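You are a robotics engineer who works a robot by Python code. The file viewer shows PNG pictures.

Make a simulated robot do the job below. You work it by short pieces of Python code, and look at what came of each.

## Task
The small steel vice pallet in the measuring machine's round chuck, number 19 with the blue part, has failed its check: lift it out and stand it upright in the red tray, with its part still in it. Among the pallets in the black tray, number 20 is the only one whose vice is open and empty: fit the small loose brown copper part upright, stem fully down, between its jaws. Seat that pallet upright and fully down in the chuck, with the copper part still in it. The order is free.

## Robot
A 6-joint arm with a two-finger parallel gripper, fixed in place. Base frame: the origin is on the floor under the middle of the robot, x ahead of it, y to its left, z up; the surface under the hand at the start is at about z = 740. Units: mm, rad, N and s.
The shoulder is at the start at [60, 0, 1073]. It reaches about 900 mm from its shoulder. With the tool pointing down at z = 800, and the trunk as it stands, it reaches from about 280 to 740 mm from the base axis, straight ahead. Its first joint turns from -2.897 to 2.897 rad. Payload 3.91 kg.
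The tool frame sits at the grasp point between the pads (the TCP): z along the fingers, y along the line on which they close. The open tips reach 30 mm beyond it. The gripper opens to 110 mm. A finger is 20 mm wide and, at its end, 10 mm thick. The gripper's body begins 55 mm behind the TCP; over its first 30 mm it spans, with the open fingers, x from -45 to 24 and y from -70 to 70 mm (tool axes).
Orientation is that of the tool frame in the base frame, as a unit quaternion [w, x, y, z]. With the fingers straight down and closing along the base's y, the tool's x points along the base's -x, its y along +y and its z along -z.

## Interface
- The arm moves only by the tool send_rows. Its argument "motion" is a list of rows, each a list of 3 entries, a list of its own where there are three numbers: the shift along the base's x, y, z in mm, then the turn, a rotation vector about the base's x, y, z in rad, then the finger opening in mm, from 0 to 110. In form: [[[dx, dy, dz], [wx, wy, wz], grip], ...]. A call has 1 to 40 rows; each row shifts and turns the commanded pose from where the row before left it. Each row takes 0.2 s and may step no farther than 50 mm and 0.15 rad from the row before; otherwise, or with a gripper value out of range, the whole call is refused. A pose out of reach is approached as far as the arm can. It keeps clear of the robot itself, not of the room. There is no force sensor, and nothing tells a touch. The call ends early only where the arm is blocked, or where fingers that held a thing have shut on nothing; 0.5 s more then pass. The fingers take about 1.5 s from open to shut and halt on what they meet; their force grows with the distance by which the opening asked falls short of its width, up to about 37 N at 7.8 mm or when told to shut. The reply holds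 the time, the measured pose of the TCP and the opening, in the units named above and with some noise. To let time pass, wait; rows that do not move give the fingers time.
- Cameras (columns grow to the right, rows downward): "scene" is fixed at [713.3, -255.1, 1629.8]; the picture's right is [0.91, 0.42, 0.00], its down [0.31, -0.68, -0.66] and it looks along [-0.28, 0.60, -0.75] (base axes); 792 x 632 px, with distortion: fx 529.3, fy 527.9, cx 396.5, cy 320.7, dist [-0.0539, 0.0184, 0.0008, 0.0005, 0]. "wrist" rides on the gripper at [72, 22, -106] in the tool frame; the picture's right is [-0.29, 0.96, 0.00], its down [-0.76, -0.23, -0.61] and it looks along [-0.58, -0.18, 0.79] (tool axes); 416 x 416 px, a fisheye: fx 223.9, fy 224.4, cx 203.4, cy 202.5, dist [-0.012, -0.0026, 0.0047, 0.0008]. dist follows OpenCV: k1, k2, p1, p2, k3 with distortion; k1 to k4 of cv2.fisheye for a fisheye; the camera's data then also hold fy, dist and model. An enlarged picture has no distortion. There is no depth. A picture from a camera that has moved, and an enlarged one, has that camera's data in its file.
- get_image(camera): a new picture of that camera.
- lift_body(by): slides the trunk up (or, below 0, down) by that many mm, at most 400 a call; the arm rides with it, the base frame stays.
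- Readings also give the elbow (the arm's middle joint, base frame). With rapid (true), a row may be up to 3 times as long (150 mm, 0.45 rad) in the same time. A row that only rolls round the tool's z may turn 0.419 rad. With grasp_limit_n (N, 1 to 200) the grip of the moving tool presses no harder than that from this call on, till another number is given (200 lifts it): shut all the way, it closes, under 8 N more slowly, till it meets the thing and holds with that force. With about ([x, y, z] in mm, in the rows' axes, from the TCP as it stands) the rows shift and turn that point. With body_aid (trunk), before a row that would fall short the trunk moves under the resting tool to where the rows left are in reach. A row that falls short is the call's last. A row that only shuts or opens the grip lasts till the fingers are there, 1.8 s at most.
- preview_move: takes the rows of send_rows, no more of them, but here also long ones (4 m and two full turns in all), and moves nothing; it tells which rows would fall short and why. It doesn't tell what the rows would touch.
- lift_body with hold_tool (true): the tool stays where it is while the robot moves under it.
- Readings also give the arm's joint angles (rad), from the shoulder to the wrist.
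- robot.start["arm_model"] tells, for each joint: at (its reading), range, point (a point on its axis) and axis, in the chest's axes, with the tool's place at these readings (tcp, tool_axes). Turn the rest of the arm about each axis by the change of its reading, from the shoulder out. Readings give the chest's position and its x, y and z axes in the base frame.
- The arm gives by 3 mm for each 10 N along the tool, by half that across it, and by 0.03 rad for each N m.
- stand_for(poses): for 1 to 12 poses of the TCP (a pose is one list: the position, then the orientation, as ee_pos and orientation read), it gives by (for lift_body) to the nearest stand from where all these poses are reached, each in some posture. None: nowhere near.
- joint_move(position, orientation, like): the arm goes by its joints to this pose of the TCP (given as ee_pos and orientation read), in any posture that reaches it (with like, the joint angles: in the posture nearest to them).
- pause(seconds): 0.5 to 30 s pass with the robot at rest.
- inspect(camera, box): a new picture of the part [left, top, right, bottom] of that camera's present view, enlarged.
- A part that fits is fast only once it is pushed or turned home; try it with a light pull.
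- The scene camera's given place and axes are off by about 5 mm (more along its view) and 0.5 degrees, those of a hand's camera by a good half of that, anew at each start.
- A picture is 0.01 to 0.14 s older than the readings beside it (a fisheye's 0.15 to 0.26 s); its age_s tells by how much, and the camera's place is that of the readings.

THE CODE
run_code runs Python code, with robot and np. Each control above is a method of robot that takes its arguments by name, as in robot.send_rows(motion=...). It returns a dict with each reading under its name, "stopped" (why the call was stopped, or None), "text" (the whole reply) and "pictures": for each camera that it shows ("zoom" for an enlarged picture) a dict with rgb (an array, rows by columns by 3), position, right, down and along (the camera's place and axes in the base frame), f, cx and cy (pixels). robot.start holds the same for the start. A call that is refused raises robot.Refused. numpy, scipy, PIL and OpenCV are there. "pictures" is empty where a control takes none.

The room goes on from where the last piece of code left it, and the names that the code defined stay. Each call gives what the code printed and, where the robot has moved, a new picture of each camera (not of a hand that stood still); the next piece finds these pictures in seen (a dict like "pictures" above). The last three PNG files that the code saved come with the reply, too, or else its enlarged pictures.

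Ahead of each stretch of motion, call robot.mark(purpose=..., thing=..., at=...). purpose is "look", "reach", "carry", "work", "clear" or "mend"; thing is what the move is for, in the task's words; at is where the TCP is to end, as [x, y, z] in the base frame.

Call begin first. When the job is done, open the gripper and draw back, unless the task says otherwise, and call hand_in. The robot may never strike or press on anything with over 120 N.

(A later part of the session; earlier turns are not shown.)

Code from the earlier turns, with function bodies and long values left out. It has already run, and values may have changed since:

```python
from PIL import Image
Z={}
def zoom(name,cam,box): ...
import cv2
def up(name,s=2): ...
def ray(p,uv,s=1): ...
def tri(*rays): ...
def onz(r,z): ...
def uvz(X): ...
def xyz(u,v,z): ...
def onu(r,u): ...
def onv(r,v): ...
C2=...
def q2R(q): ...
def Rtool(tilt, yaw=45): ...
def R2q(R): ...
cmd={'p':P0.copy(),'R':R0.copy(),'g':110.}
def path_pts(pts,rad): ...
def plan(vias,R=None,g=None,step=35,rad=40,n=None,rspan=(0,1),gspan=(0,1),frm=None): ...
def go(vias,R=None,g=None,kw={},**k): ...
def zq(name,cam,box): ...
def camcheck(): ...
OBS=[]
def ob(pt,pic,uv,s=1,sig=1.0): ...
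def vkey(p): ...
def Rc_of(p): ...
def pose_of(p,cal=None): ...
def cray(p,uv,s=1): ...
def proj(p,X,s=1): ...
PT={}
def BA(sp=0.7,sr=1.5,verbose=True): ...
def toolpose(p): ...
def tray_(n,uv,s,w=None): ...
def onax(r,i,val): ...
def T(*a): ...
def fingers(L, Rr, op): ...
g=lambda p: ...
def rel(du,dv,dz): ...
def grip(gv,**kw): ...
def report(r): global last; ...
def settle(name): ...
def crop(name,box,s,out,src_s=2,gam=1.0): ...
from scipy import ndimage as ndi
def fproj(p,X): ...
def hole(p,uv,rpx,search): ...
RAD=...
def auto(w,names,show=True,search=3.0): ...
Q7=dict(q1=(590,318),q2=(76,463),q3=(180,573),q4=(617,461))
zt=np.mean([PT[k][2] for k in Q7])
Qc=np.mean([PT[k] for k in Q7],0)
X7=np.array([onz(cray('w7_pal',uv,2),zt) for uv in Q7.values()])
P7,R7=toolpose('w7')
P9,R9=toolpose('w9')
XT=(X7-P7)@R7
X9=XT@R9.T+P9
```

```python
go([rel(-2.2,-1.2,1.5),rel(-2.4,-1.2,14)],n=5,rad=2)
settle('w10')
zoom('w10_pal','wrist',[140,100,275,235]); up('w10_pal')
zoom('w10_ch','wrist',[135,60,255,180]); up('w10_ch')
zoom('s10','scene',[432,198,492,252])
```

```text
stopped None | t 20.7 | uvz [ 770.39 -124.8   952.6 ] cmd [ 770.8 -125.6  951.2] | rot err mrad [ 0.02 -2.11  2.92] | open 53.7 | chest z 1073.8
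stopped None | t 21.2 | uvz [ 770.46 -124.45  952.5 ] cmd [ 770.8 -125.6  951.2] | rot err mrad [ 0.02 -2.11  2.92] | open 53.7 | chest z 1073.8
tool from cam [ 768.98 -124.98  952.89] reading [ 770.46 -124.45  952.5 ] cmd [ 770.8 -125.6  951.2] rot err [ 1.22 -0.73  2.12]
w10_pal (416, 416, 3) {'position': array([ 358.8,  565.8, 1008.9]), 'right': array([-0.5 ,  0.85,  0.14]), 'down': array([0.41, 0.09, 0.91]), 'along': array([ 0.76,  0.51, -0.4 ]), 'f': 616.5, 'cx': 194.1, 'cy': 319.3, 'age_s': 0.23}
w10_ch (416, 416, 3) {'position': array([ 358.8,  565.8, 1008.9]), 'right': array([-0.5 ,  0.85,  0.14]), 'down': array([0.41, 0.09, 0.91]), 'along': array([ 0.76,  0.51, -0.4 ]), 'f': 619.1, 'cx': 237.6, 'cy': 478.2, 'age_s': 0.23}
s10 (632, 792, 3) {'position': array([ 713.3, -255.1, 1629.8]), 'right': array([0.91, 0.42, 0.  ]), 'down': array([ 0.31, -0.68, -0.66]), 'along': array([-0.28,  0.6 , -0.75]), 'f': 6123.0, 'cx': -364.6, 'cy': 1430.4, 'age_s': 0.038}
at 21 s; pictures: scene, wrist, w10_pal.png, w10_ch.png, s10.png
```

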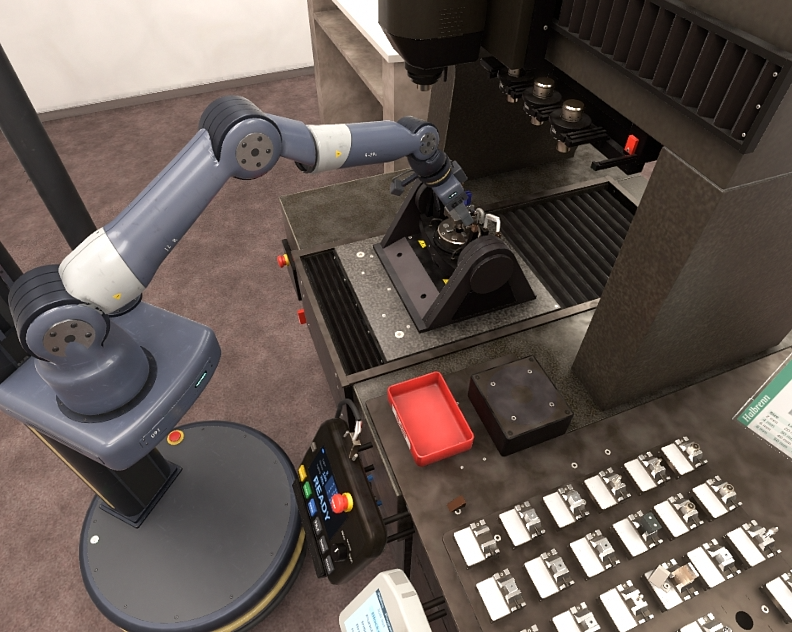

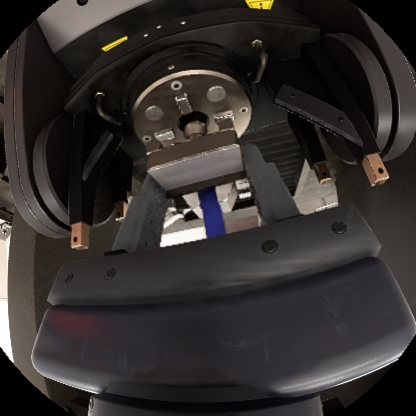

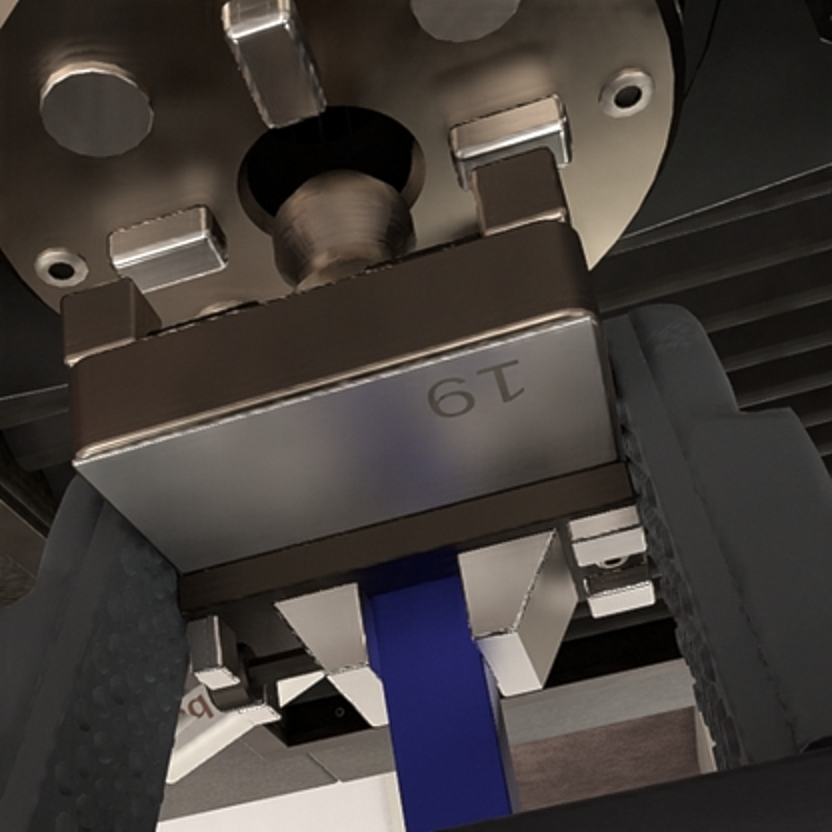

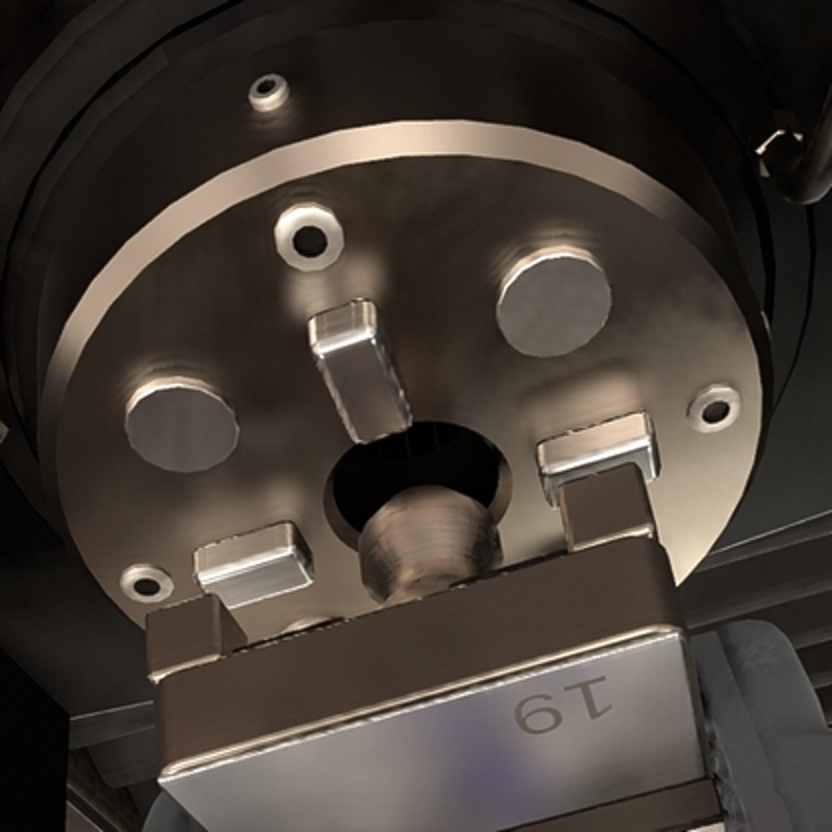

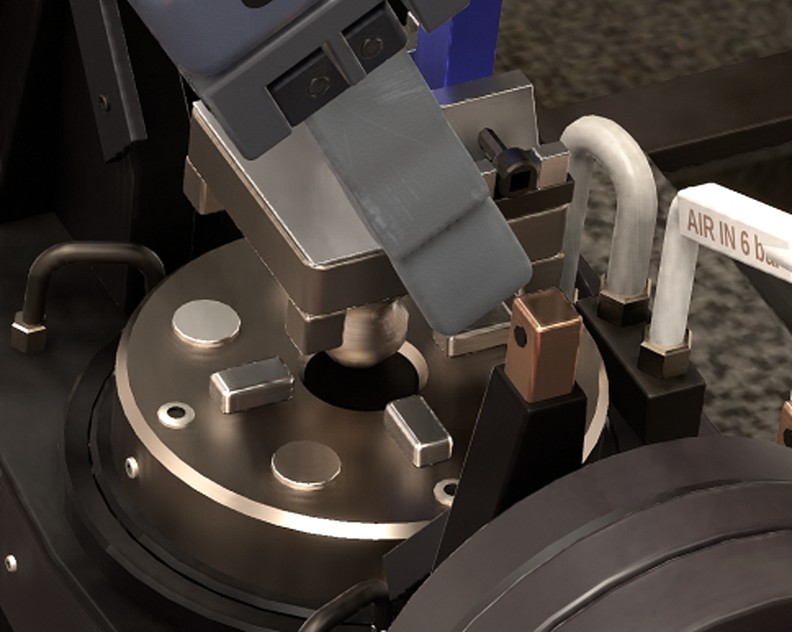

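```python
auto('w10',['chS1','chS2','chS3','chSide','f1','f2','f3','postLhole','postRhole'],show=False)
BA()
P7,R7=toolpose('w7');P10,R10=toolpose('w10')
zt=np.mean([PT[k][2] for k in Q7]); Qc=np.mean([PT[k] for k in Q7],0); CHC=(PT['chS2']+PT['chS3'])/2
X7=np.array([onz(cray('w7_pal',uv,2),zt) for uv in Q7.values()])
XT=(X7-P7)@R7; X10=XT@R10.T+P10; d10=X10.mean(0)-Qc; print('offset',uvz(d10),'chuck',uvz(CHC),'zt',zt,'tool',uvz(P10),'Qc',uvz(Qc))
zq('w10_k','wrist',[175,108,215,148]); zq('s10_k','scene',[449,219,469,235])
def circ(c,r): a=np.linspace(0,2*np.pi,60); return c+r*np.stack([np.cos(a),np.sin(a),0*a],1)
def overlay(name,polys,out,s=2,gam=.6,box=None):
    a=(255*(Z[name]['rgb']/255.)**gam).astype(np.uint8); a=cv2.resize(a,None,fx=s,fy=s,interpolation=cv2.INTER_CUBIC)
    for i,P in enumerate(polys):
        cv2.polylines(a,[np.round(proj(name,np.array(P),s)*16).astype(np.int32)],False,[(0,255,0),(0,255,255),(255,255,0),(255,0,255)][i%4],1,cv2.LINE_AA,4)
    if box: a=a[box[1]:box[3],box[0]:box[2]]
    Image.fromarray(a).save(out+'.png')
top=CHC+d10; top[2]=zt+d10[2]
pl=[circ(top-[0,0,45],6.5),circ(top-[0,0,38],9)]
overlay('w10_k',pl,'a'); overlay('s10_k',pl,'b',1); overlay('s10_k',[],'c',1)
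```

```text
chS1 [ 0.3  -0.01]; chS2 [0.65 0.2 ]; chS3 [0.38 0.02]; chSide [ 0.26 -0.17]; f1 [ 0.26 -0.34]; f2 None; f3 [ 0.19 -0.38]; postLhole [0.44 0.01]; postRhole [ 0.63 -0.37]; 
rms 0.4127745297627652 scene [ 1.68  1.95 -6.11 -5.6   2.25  6.07] wrist [-0.57 -0.33  3.85  0.04  3.76 -1.26]
 view [ 398.4  176.1 1226.5] [-0.13 -0.19  0.05 -0.49 -0.22  0.68]
 view [ 274.6  465.9 1069.4] [-0.16  1.21 -1.57  0.12  0.68  0.37]
 view [354.2 556.6 988.6] [ 0.   -0.08  0.35  0.15  1.11  0.16]
 view [357.2 563.3 980.1] [ 0.49 -0.08 -0.13 -0.74  0.21 -0.24]
 view [ 358.4  563.9 1010.8] [-0.52 -0.26  0.38  0.12  0.14 -0.04]
 view [362.3 566.8 994.4] [-0.25 -0.49  0.2   0.63 -0.47  0.62]
 view [361.1 565.7 979.5] [ 0.4   0.35  0.37  0.26 -0.28 -0.09]
 view [ 358.8  565.8 1008.9] [ 0.1  -0.12 -0.14 -0.12 -0.69 -0.6 ]
offset [-0.67 -0.35 28.7 ] chuck [ 779.58 -123.9   888.21] zt 909.5599314676895 tool [ 768.97 -124.72  952.81] Qc [ 767.04 -123.99  909.56]
at 21 s; pictures: a.png, b.png, c.png
```

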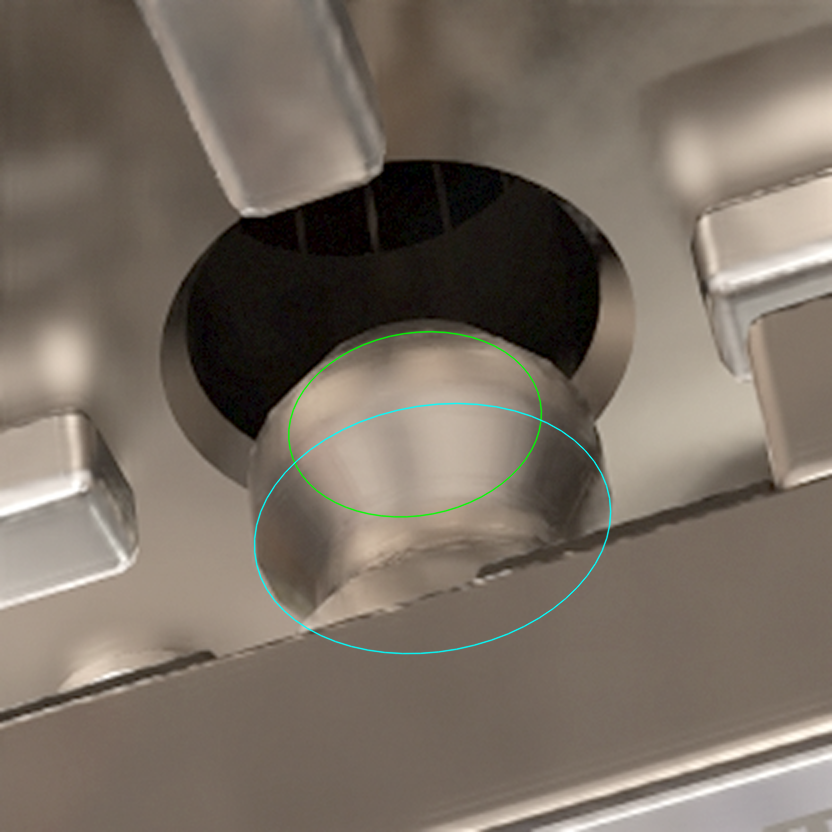

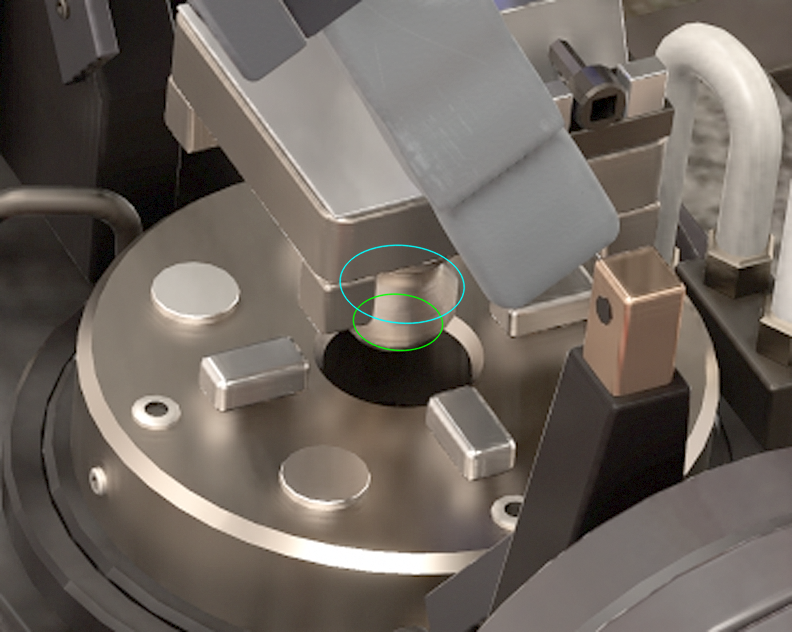

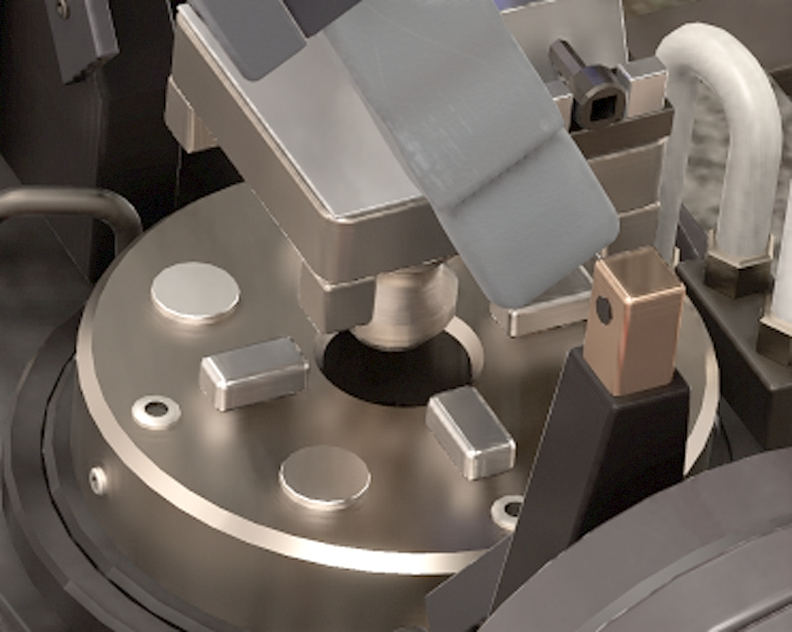

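```python
print('table',uvz(PT['wA']),uvz(PT['wB']))
for z in (786,788,790,792,794):
    print(z,'S',[uvz(onz(cray('red',p),z))[:2] for p in [(404,82),(568,389),(396,84),(560,392)]],'W',[uvz(onz(cray('wr_red',p,2),z))[:2] for p in [(641,349),(361,719),(632,347),(354,715)]])
for z in (788,790,792):
    print(z,'near S',[uvz(onz(cray('red',p),z))[:2] for p in [(124,163),(274,497),(303,511),(558,423),(138,135),(370,61)]],'W',[uvz(onz(cray('wr_red',p,2),z))[:2] for p in [(110,622),(330,730),(392,141),(638,308)]])
for k in ('plug','estop'): print(k,T(*C2[k]))
print('cable top',T(('penS',(356,36)),('penW',(660,300),2)))
for k in ['cu1','cu2','cu3','cu4','cu5','cu6','pl1','pl2','pl3','pl4','jawA1','jawA2','jawB1','jawB2','wBig']: print(k,uvz(PT[k]))
```

```text
table [580.94 335.57 752.52] [626.08 335.45 752.52]
786 S [array([617.28, 160.42]), array([617.51, 298.  ]), array([614.12, 160.19]), array([614.43, 298.06])] W [array([618.15, 158.03]), array([618.93, 302.18]), array([615.28, 158.92]), array([615.67, 302.09])]
788 S [array([616.59, 161.67]), array([616.81, 298.93]), array([613.43, 161.44]), array([613.75, 298.99])] W [array([617.18, 158.03]), array([617.96, 301.53]), array([614.33, 158.92]), array([614.72, 301.43])]
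790 S [array([615.9 , 162.92]), array([616.12, 299.85]), array([612.75, 162.69]), array([613.06, 299.91])] W [array([616.21, 158.04]), array([616.99, 300.87]), array([613.37, 158.93]), array([613.76, 300.78])]
792 S [array([615.2 , 164.18]), array([615.43, 300.78]), array([612.06, 163.94]), array([612.37, 300.84])] W [array([615.25, 158.04]), array([616.01, 300.22]), array([612.42, 158.93]), array([612.8 , 300.13])]
794 S [array([614.51, 165.43]), array([614.73, 301.71]), array([611.37, 165.2 ]), array([611.69, 301.77])] W [array([614.28, 158.05]), array([615.04, 299.57]), array([611.46, 158.93]), array([611.85, 299.47])]
788 near S [array([506.53, 158.22]), array([507.5 , 300.32]), array([514.57, 308.42]), array([607.91, 309.35]), array([515.57, 148.55]), array([608.58, 148.33])] W [array([517.95, 312.84]), array([610.62, 310.61]), array([515.6 , 150.57]), array([608.03, 149.81])]
790 near S [array([506.1 , 159.48]), array([507.06, 301.24]), array([514.12, 309.32]), array([607.24, 310.25]), array([515.12, 149.83]), array([607.91, 149.61])] W [array([517.43, 312.13]), array([609.68, 309.92]), array([515.1 , 150.61]), array([607.11, 149.85])]
792 near S [array([505.67, 160.74]), array([506.63, 302.17]), array([513.67, 310.23]), array([606.56, 311.15]), array([514.66, 151.11]), array([607.23, 150.9 ])] W [array([516.92, 311.43]), array([608.75, 309.22]), array([514.6 , 150.65]), array([606.18, 149.89])]
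plug (array([430.99, 209.25, 804.01]), [1.08, 1.08])
estop (array([348.99, 319.65, 755.4 ]), [0.04, 0.04])
cable top (array([426.21, 154.47, 791.04]), [1.04, 1.04])
cu1 [525.   392.4  764.42]
cu2 [524.89 406.6  764.25]
cu3 [552.05 392.02 779.78]
cu4 [552.06 406.48 780.18]
cu5 [546.37 392.11 779.76]
cu6 [546.47 406.51 780.04]
pl1 [507.02 452.24 804.32]
pl2 [506.72 503.82 805.12]
pl3 [533.32 504.18 805.14]
pl4 [533.43 452.14 805.11]
jawA1 [535.88 471.78 821.26]
jawA2 [556.58 471.69 820.94]
jawB1 [536.05 487.01 820.66]
jawB2 [556.89 487.13 820.63]
wBig [572.31 477.93 785.61]
at 21 s; pictures: none, as the robot has not moved
```

```python
robot.mark(purpose='carry',thing='pallet 19 with the blue part, to the red tray',at=xyz(575,240,816).tolist())
go([rel(0,0,17),xyz(650,-122,968),xyz(578,200,905),xyz(572,240,885),xyz(572,240,836)],rad=[9,60,40,25],step=32)
settle('w11')
zoom('w11_pal','wrist',[140,100,275,235]); up('w11_pal')
zoom('w11_red','wrist',[70,40,330,260]); up('w11_red')
zoom('s11','scene',[380,360,500,470])
```

```text
stopped None | t 27.0 | uvz [570.71 241.48 837.4 ] cmd [572. 240. 836.] | rot err mrad [ 0.02 -2.11  2.92] | open 53.7 | chest z 1073.7
stopped None | t 27.5 | uvz [570.71 241.48 837.4 ] cmd [572. 240. 836.] | rot err mrad [ 0.02 -2.11  2.92] | open 53.7 | chest z 1073.7
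tool from cam [570.54 242.47 838.  ] reading [570.71 241.48 837.4 ] cmd [572. 240. 836.] rot err [ 2.11 -1.33  2.62]
w11_pal (416, 416, 3) {'position': array([478.4, 165.6, 894.1]), 'right': array([-0.5 ,  0.85,  0.15]), 'down': array([0.41, 0.09, 0.91]), 'along': array([ 0.76,  0.51, -0.4 ]), 'f': 616.5, 'cx': 194.1, 'cy': 319.3, 'age_s': 0.236}
w11_red (416, 416, 3) {'position': array([478.4, 165.6, 894.1]), 'right': array([-0.5 ,  0.85,  0.15]), 'down': array([0.41, 0.09, 0.91]), 'along': array([ 0.76,  0.51, -0.4 ]), 'f': 244.6, 'cx': 215.2, 'cy': 301.9, 'age_s': 0.236}
s11 (632, 792, 3) {'position': array([ 713.3, -255.1, 1629.8]), 'right': array([0.91, 0.42, 0.  ]), 'down': array([ 0.31, -0.68, -0.66]), 'along': array([-0.28,  0.6 , -0.75]), 'f': 3012.4, 'cx': 146.9, 'cy': -224.2, 'age_s': 0.045}
at 28 s; pictures: scene, wrist, w11_pal.png, w11_red.png, s11.png
```

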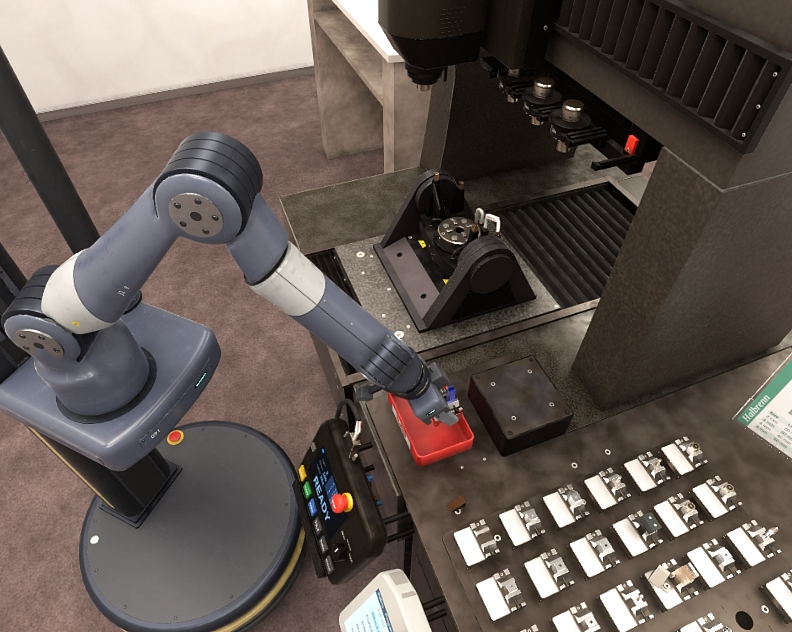

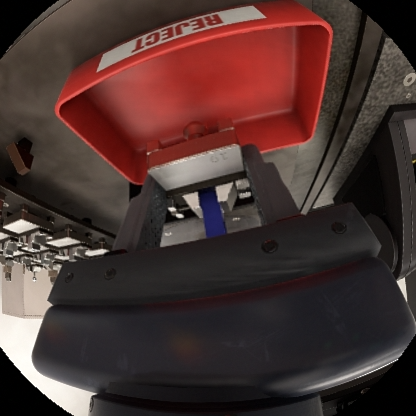

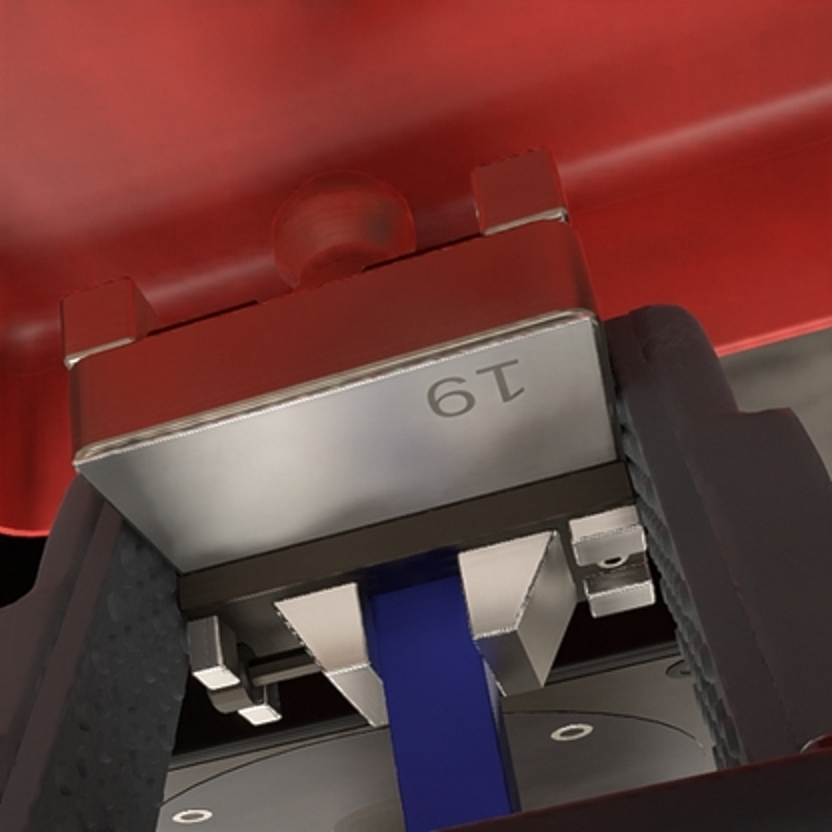

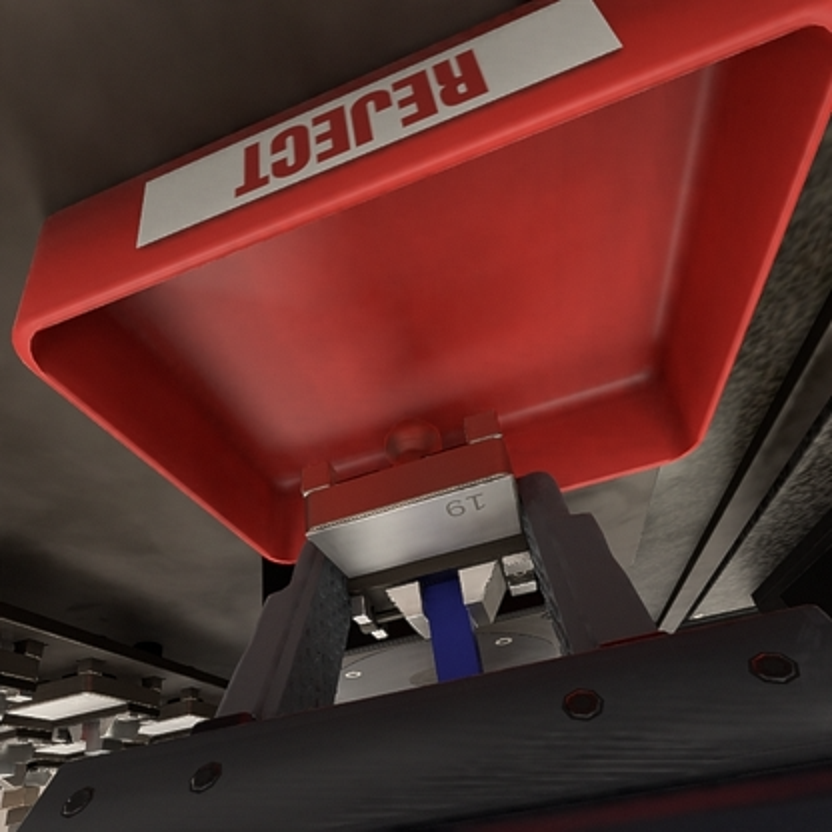

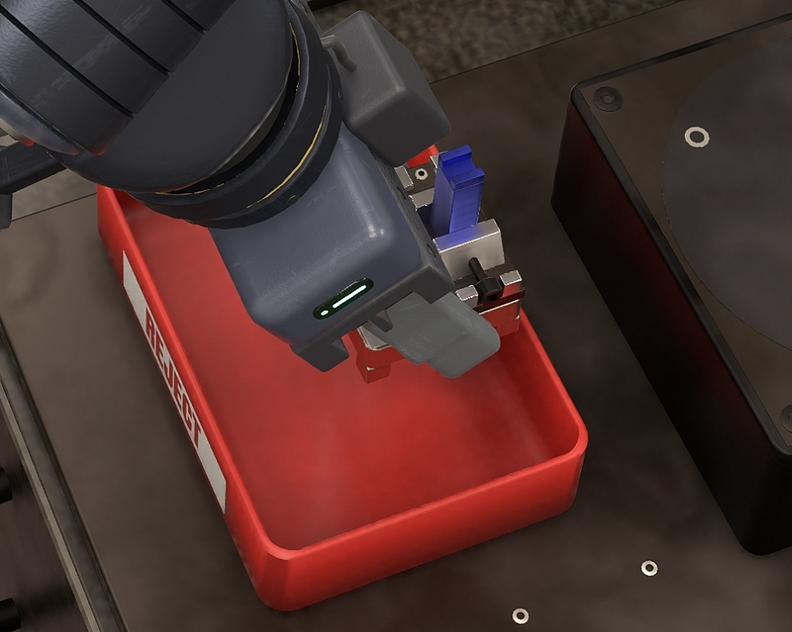

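```python
zoom('w11_cu','wrist',[0,130,50,185]); up('w11_cu')
zoom('w11_p20','wrist',[0,180,90,290]); up('w11_p20')
zoom('w11_g','wrist',[376,60,416,140]); up('w11_g')
overlay('w11_cu',[],'w11_cu',2,.6)
```

```text
w11_cu (416, 416, 3) {'position': array([478.4, 165.6, 894.1]), 'right': array([-0.5 ,  0.85,  0.15]), 'down': array([0.41, 0.09, 0.91]), 'along': array([ 0.76,  0.51, -0.4 ]), 'f': 745.9, 'cx': 1031.8, 'cy': 426.2, 'age_s': 0.236}
w11_p20 (416, 416, 3) {'position': array([478.4, 165.6, 894.1]), 'right': array([-0.5 ,  0.85,  0.15]), 'down': array([0.41, 0.09, 0.91]), 'along': array([ 0.76,  0.51, -0.4 ]), 'f': 481.1, 'cx': 684.6, 'cy': 95.5, 'age_s': 0.236}
w11_g (416, 416, 3) {'position': array([478.4, 165.6, 894.1]), 'right': array([-0.5 ,  0.85,  0.15]), 'down': array([0.41, 0.09, 0.91]), 'along': array([ 0.76,  0.51, -0.4 ]), 'f': 234.3, 'cx': -86.6, 'cy': 502.2, 'age_s': 0.236}
at 28 s; pictures: w11_p20.png, w11_g.png, w11_cu.png
```

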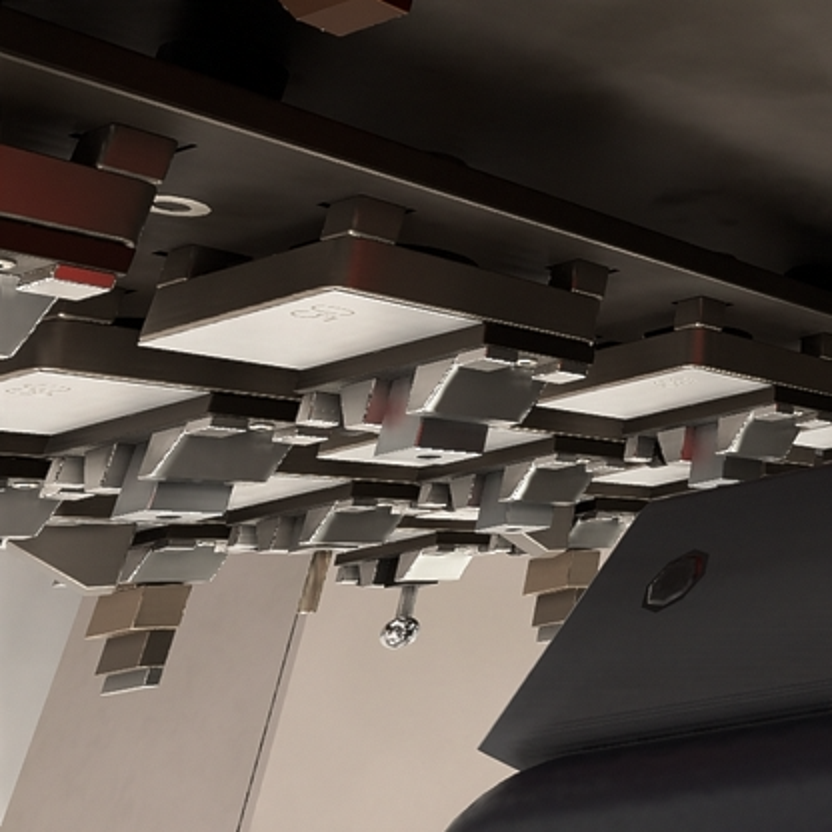

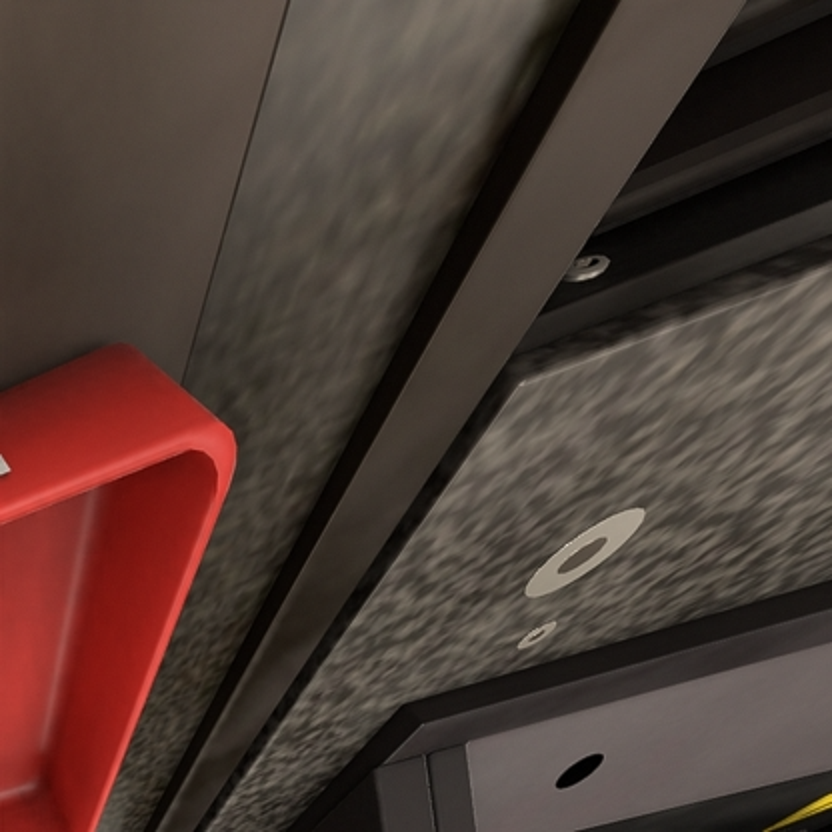

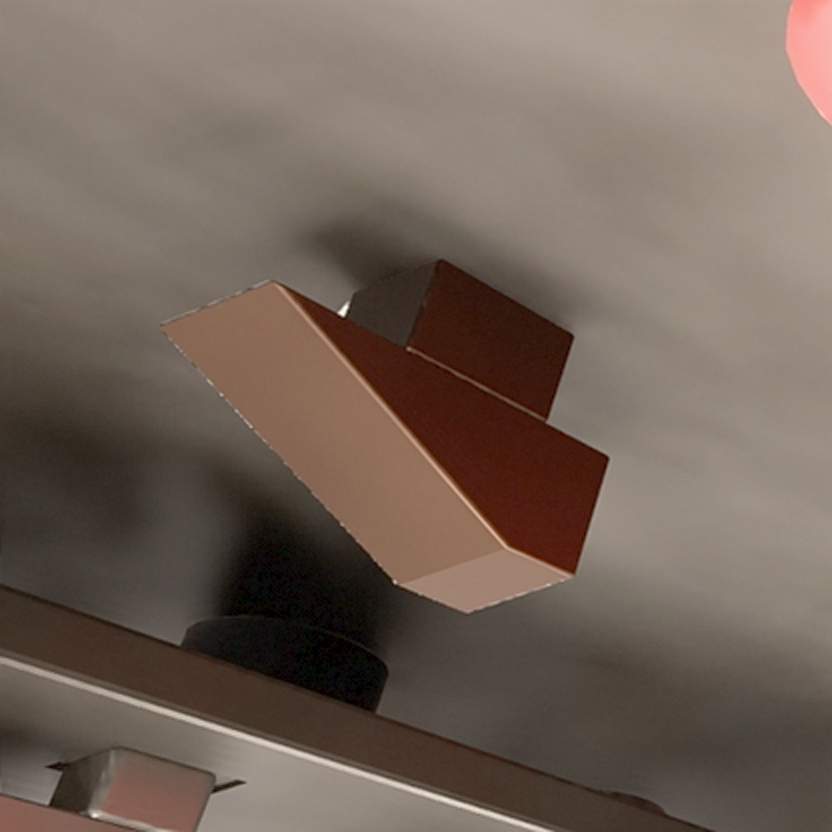

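```python
for k,uv in dict(cu1=(274,281),cu2=(160,325),cu3=(574,575),cu4=(469,612),cu5=(506,547),cu6=(396,583)).items(): ob(k,'w11_cu',uv,2,2.5)
for k,uv in dict(gBig=(582,556),gS=(537,635),holeR=(579,771)).items(): ob(k,'w11_g',uv,2,1.5)
ob('bx1','w11_pal',(192,817),2,1.5); ob('bx3','w11_pal',(572,732.5),2,1.5); ob('bx3','s_box',(183,224.5))
ob('wBig','w11_p20',(169,205.5),2,3)
ob('lab1','w11_red',(137,248),2,1.5);ob('lab1','wr_red',(136,507),2,1.5);ob('lab1','red',(239,470),1,1.5)
ob('lab2','w11_red',(623,46),2,1.5);ob('lab2','wr_red',(289,237),2,1.5);ob('lab2','red',(147,229),1,1.5)
OBS[:]=[o for o in OBS if not(o[0]=='lab1' and o[1]=='red')]
ob('p05','w11_p20',(335,287),2,3);ob('p05','s_tr2',(60,264),1,2);ob('p05','wr_p20',(751,444),2,2)
BA()
for k in ['wA','lab1','lab2','cu1','cu2','cu3','cu4','cu5','cu6','pl1','pl2','pl3','pl4','jawA1','jawA2','jawB1','jawB2','wBig','chS2','chS3','q1']: print(k,uvz(PT[k]))
zT=PT['wA'][2]-.3
print('stem',[uvz(onz(cray('w11_cu',p,2),zT)) for p in [(440,260),(574,336),(354,295)]])
vv=uvz(PT['cu1'])[1]
print('head',[uvz(onv(cray('w11_cu',p,2),vv)) for p in [(608,457),(408,348),(547,420)]])
for z in (789,790,791,792):
    print(z,'far outer',[uvz(onz(cray('w11_pal',p,2),z))[:2] for p in [(722,357),(828,329)]],[uvz(onz(cray('red',p),z))[:2] for p in [(404,82),(568,389),(396,84),(560,392)]])
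P11,R11=toolpose('w11');P7,R7=toolpose('w7')
zt=np.mean([PT[k][2] for k in Q7]); Qc=np.mean([PT[k] for k in Q7],0); CHC=(PT['chS2']+PT['chS3'])/2
X7=np.array([onz(cray('w7_pal',uv,2),zt) for uv in Q7.values()]); XT=(X7-P7)@R7; X11=XT@R11.T+P11
top=X11.mean(0)+(CHC-Qc)*[1,1,0]; print('pallet top centre',uvz(top),uvz(X11),'tool',uvz(P11))
```

```text
rms 0.4383622035464991 scene [ 1.07  1.84 -6.44 -6.11  3.13  6.56] wrist [-0.89 -0.47  4.45 -0.02  4.11 -0.63]
 view [ 398.4  176.1 1226.5] [-0.1  -0.34  0.3  -0.63 -0.33  0.42]
 view [478.4 165.6 894.1] [-0.07  0.34 -0.15  0.36  0.26  0.7 ]
 view [ 274.6  465.9 1069.4] [-0.19  1.12 -1.51 -0.13  0.76  0.26]
 view [354.2 556.6 988.6] [ 0.01 -0.1   0.31  0.17  0.96  0.05]
 view [357.2 563.3 980.1] [ 0.51 -0.1  -0.17 -0.73  0.19 -0.23]
 view [ 358.4  563.9 1010.8] [-0.51 -0.31  0.38  0.1   0.13 -0.07]
 view [362.3 566.8 994.4] [-0.23 -0.52  0.19  0.61 -0.48  0.58]
 view [361.1 565.7 979.5] [ 0.41  0.32  0.35  0.24 -0.28 -0.1 ]
 view [ 358.8  565.8 1008.9] [ 0.11 -0.15 -0.14 -0.19 -0.76 -0.73]
wA [580.88 336.11 752.32]
lab1 [504.93 275.42 786.11]
lab2 [505.55 185.44 783.63]
cu1 [524.76 392.89 764.1 ]
cu2 [524.7  407.1  764.02]
cu3 [552.03 392.49 779.58]
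cu4 [552.14 406.9  779.76]
cu5 [546.23 392.65 779.78]
cu6 [546.26 407.05 779.86]
pl1 [506.84 452.71 804.13]
pl2 [506.51 504.3  804.9 ]
pl3 [533.12 504.68 804.92]
pl4 [533.26 452.63 804.92]
jawA1 [535.69 472.26 821.08]
jawA2 [556.4  472.19 820.76]
jawB1 [535.85 487.5  820.46]
jawB2 [556.7  487.64 820.44]
wBig [572.15 478.47 785.39]
chS2 [780.04 -84.55 887.74]
chS3 [ 780.12 -162.56  887.73]
q1 [ 753.94 -149.36  909.08]
stem [array([534.47, 392.9 , 752.02]), array([546.19, 392.59, 752.02]), array([534.65, 404.66, 752.02])]
head [array([552.24, 392.89, 763.9 ]), array([534.57, 392.89, 763.57]), array([546.37, 392.89, 763.36])]
789 far outer [array([620.16, 196.39]), array([620.24, 181.06])] [array([616.26, 162.96]), array([616.39, 300.02]), array([613.11, 162.73]), array([613.32, 300.08])]
790 far outer [array([618.6 , 196.65]), array([618.67, 181.46])] [array([615.91, 163.59]), array([616.04, 300.48]), array([612.76, 163.35]), array([612.98, 300.54])]
791 far outer [array([617.03, 196.9 ]), array([617.11, 181.86])] [array([615.57, 164.21]), array([615.69, 300.95]), array([612.42, 163.98]), array([612.63, 301.  ])]
792 far outer [array([615.46, 197.15]), array([615.54, 182.27])] [array([615.22, 164.83]), array([615.34, 301.41]), array([612.08, 164.6 ]), array([612.29, 301.47])]
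pallet top centre [581.18 242.84 822.86] [[554.91 217.   822.9 ]
 [555.3  268.53 822.9 ]
 [582.1  268.91 822.82]
 [582.13 216.61 822.83]] tool [570.74 242.07 837.85]
at 28 s; pictures: none, as the robot has not moved
```

```python
go([rel(2.6,0,-6),rel(2.6,0,-23.5)],n=8,rad=4)
settle('w12')
zoom('w12_pal','wrist',[140,100,275,235]); up('w12_pal')
zoom('w12_red','wrist',[70,40,330,260]); up('w12_red')
zoom('s12','scene',[405,375,485,445])
```

```text
stopped None | t 29.3 | uvz [572.83 240.35 816.5 ] cmd [574.6 240.  812.5] | rot err mrad [1.54 0.62 1.41] | open 53.7 | chest z 1073.9
stopped None | t 29.8 | uvz [572.76 240.42 816.5 ] cmd [574.6 240.  812.5] | rot err mrad [1.54 0.62 1.41] | open 53.7 | chest z 1073.8
tool from cam [571.66 239.66 817.3 ] reading [572.76 240.42 816.5 ] cmd [574.6 240.  812.5] rot err [3.49 2.39 2.46]
w12_pal (416, 416, 3) {'position': array([477.1, 168.2, 873. ]), 'right': array([-0.5 ,  0.85,  0.15]), 'down': array([0.41, 0.09, 0.91]), 'along': array([ 0.76,  0.52, -0.4 ]), 'f': 616.5, 'cx': 194.1, 'cy': 319.3, 'age_s': 0.228}
w12_red (416, 416, 3) {'position': array([477.1, 168.2, 873. ]), 'right': array([-0.5 ,  0.85,  0.15]), 'down': array([0.41, 0.09, 0.91]), 'along': array([ 0.76,  0.52, -0.4 ]), 'f': 244.6, 'cx': 215.2, 'cy': 301.9, 'age_s': 0.228}
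s12 (632, 792, 3) {'position': array([ 713.3, -255.1, 1629.8]), 'right': array([0.91, 0.42, 0.  ]), 'down': array([ 0.31, -0.68, -0.66]), 'along': array([-0.28,  0.6 , -0.75]), 'f': 4739.5, 'cx': -39.6, 'cy': -488.0, 'age_s': 0.036}
at 30 s; pictures: scene, wrist, w12_pal.png, w12_red.png, s12.png
```

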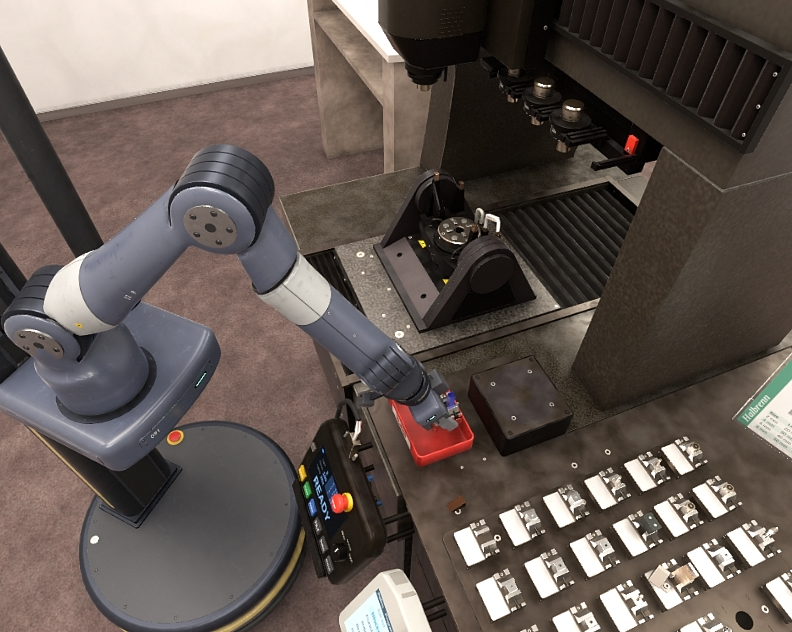

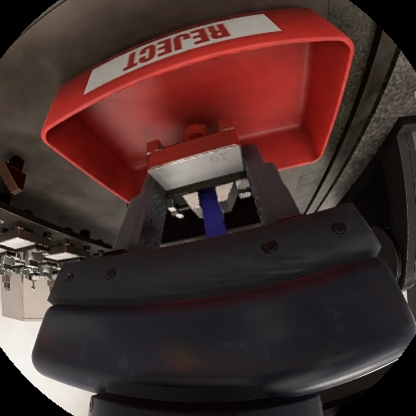

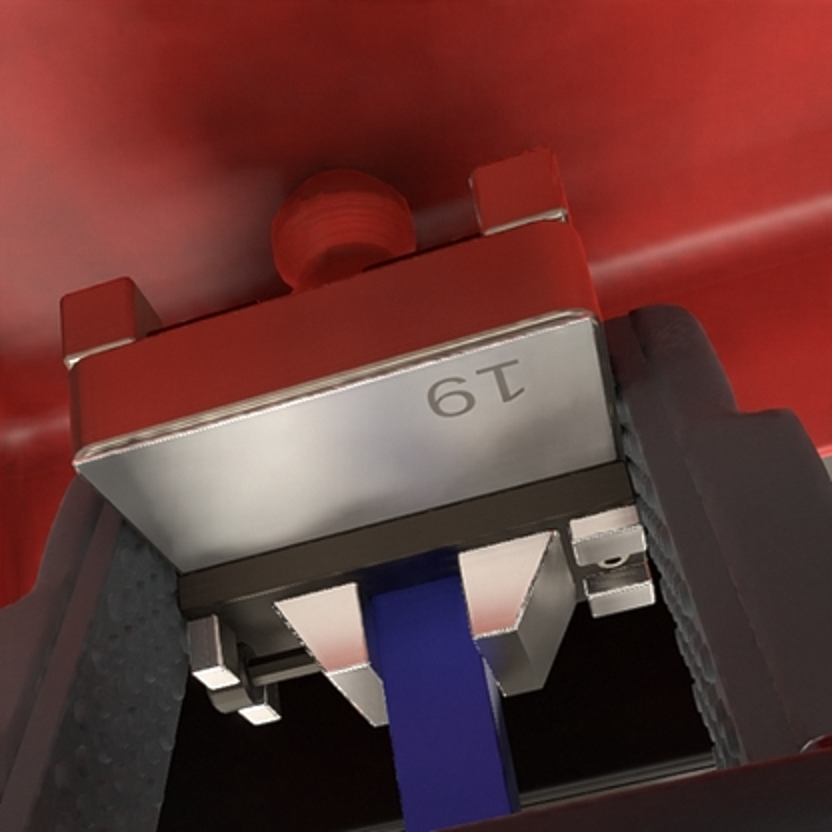

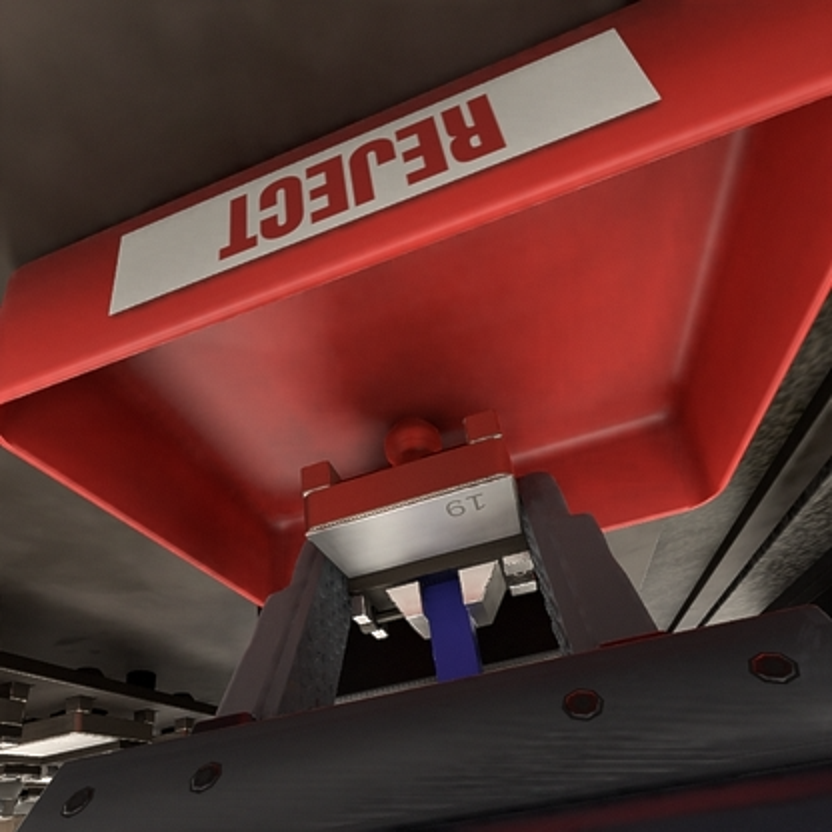

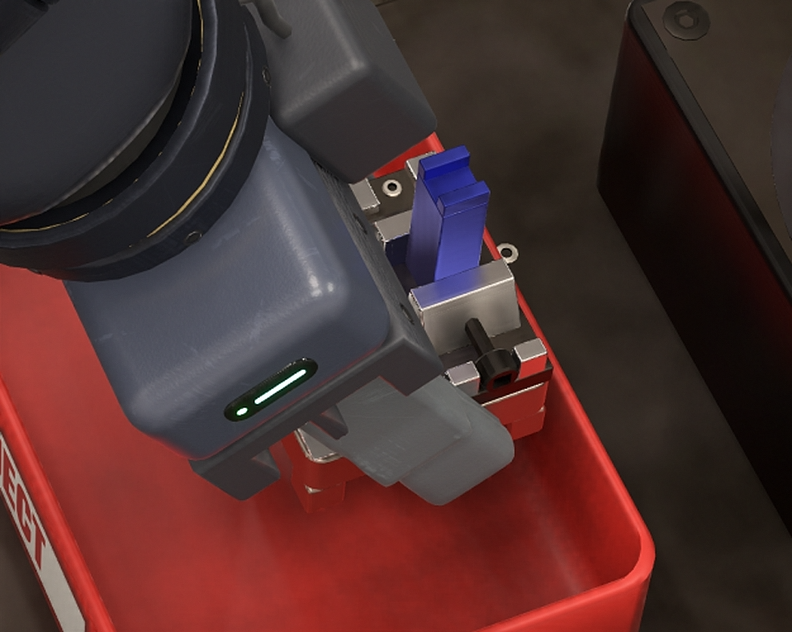

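```python
robot.mark(purpose='clear',thing='pallet 19 in the red tray',at=xyz(545,241,865).tolist())
r=robot.send_rows(motion=[[[0,0,1.5],[0,0,0],46],[[0,0,0],[0,0,0],53],[[0,0,0],[0,0,0],57],[[0,0,0],[0,0,0],60]]); cmd['p']=cmd['p']+[0,0,1.5]; cmd['g']=60; report(r)
settle('w13')
zoom('w13_pal','wrist',[140,100,275,235]); up('w13_pal')
report(robot.pause(seconds=1.0))
zoom('w13b_pal','wrist',[140,100,275,235]); up('w13b_pal')
zoom('s13','scene',[405,375,485,445])
```

```text
stopped None | t 30.8 | uvz [573.61 240.84 814.7 ] cmd [574.6 240.  814. ] | rot err mrad [-2.25 -3.04  4.22] | open 59.9 | chest z 1073.7
stopped None | t 31.3 | uvz [573.68 240.77 814.8 ] cmd [574.6 240.  814. ] | rot err mrad [-2.25 -3.04  4.22] | open 59.9 | chest z 1073.7
tool from cam [573.35 241.72 816.2 ] reading [573.68 240.77 814.8 ] cmd [574.6 240.  814. ] rot err [-0.36 -1.85  2.96]
w13_pal (416, 416, 3) {'position': array([479.8, 168.2, 872.3]), 'right': array([-0.5 ,  0.85,  0.14]), 'down': array([0.41, 0.09, 0.91]), 'along': array([ 0.76,  0.51, -0.4 ]), 'f': 616.5, 'cx': 194.1, 'cy': 319.3, 'age_s': 0.25}
stopped None | t 32.3 | uvz [573.68 240.77 814.8 ] cmd [574.6 240.  814. ] | rot err mrad [-2.25 -3.04  4.22] | open 59.9 | chest z 1073.7
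w13b_pal (416, 416, 3) {'position': array([479.8, 168.2, 872.3]), 'right': array([-0.5 ,  0.85,  0.14]), 'down': array([0.41, 0.09, 0.91]), 'along': array([ 0.76,  0.51, -0.4 ]), 'f': 616.5, 'cx': 194.1, 'cy': 319.3, 'age_s': 0.253}
s13 (632, 792, 3) {'position': array([ 713.3, -255.1, 1629.8]), 'right': array([0.91, 0.42, 0.  ]), 'down': array([ 0.31, -0.68, -0.66]), 'along': array([-0.28,  0.6 , -0.75]), 'f': 4739.5, 'cx': -39.6, 'cy': -488.0, 'age_s': 0.029}
at 32 s; pictures: scene, wrist, w13_pal.png, w13b_pal.png, s13.png
```

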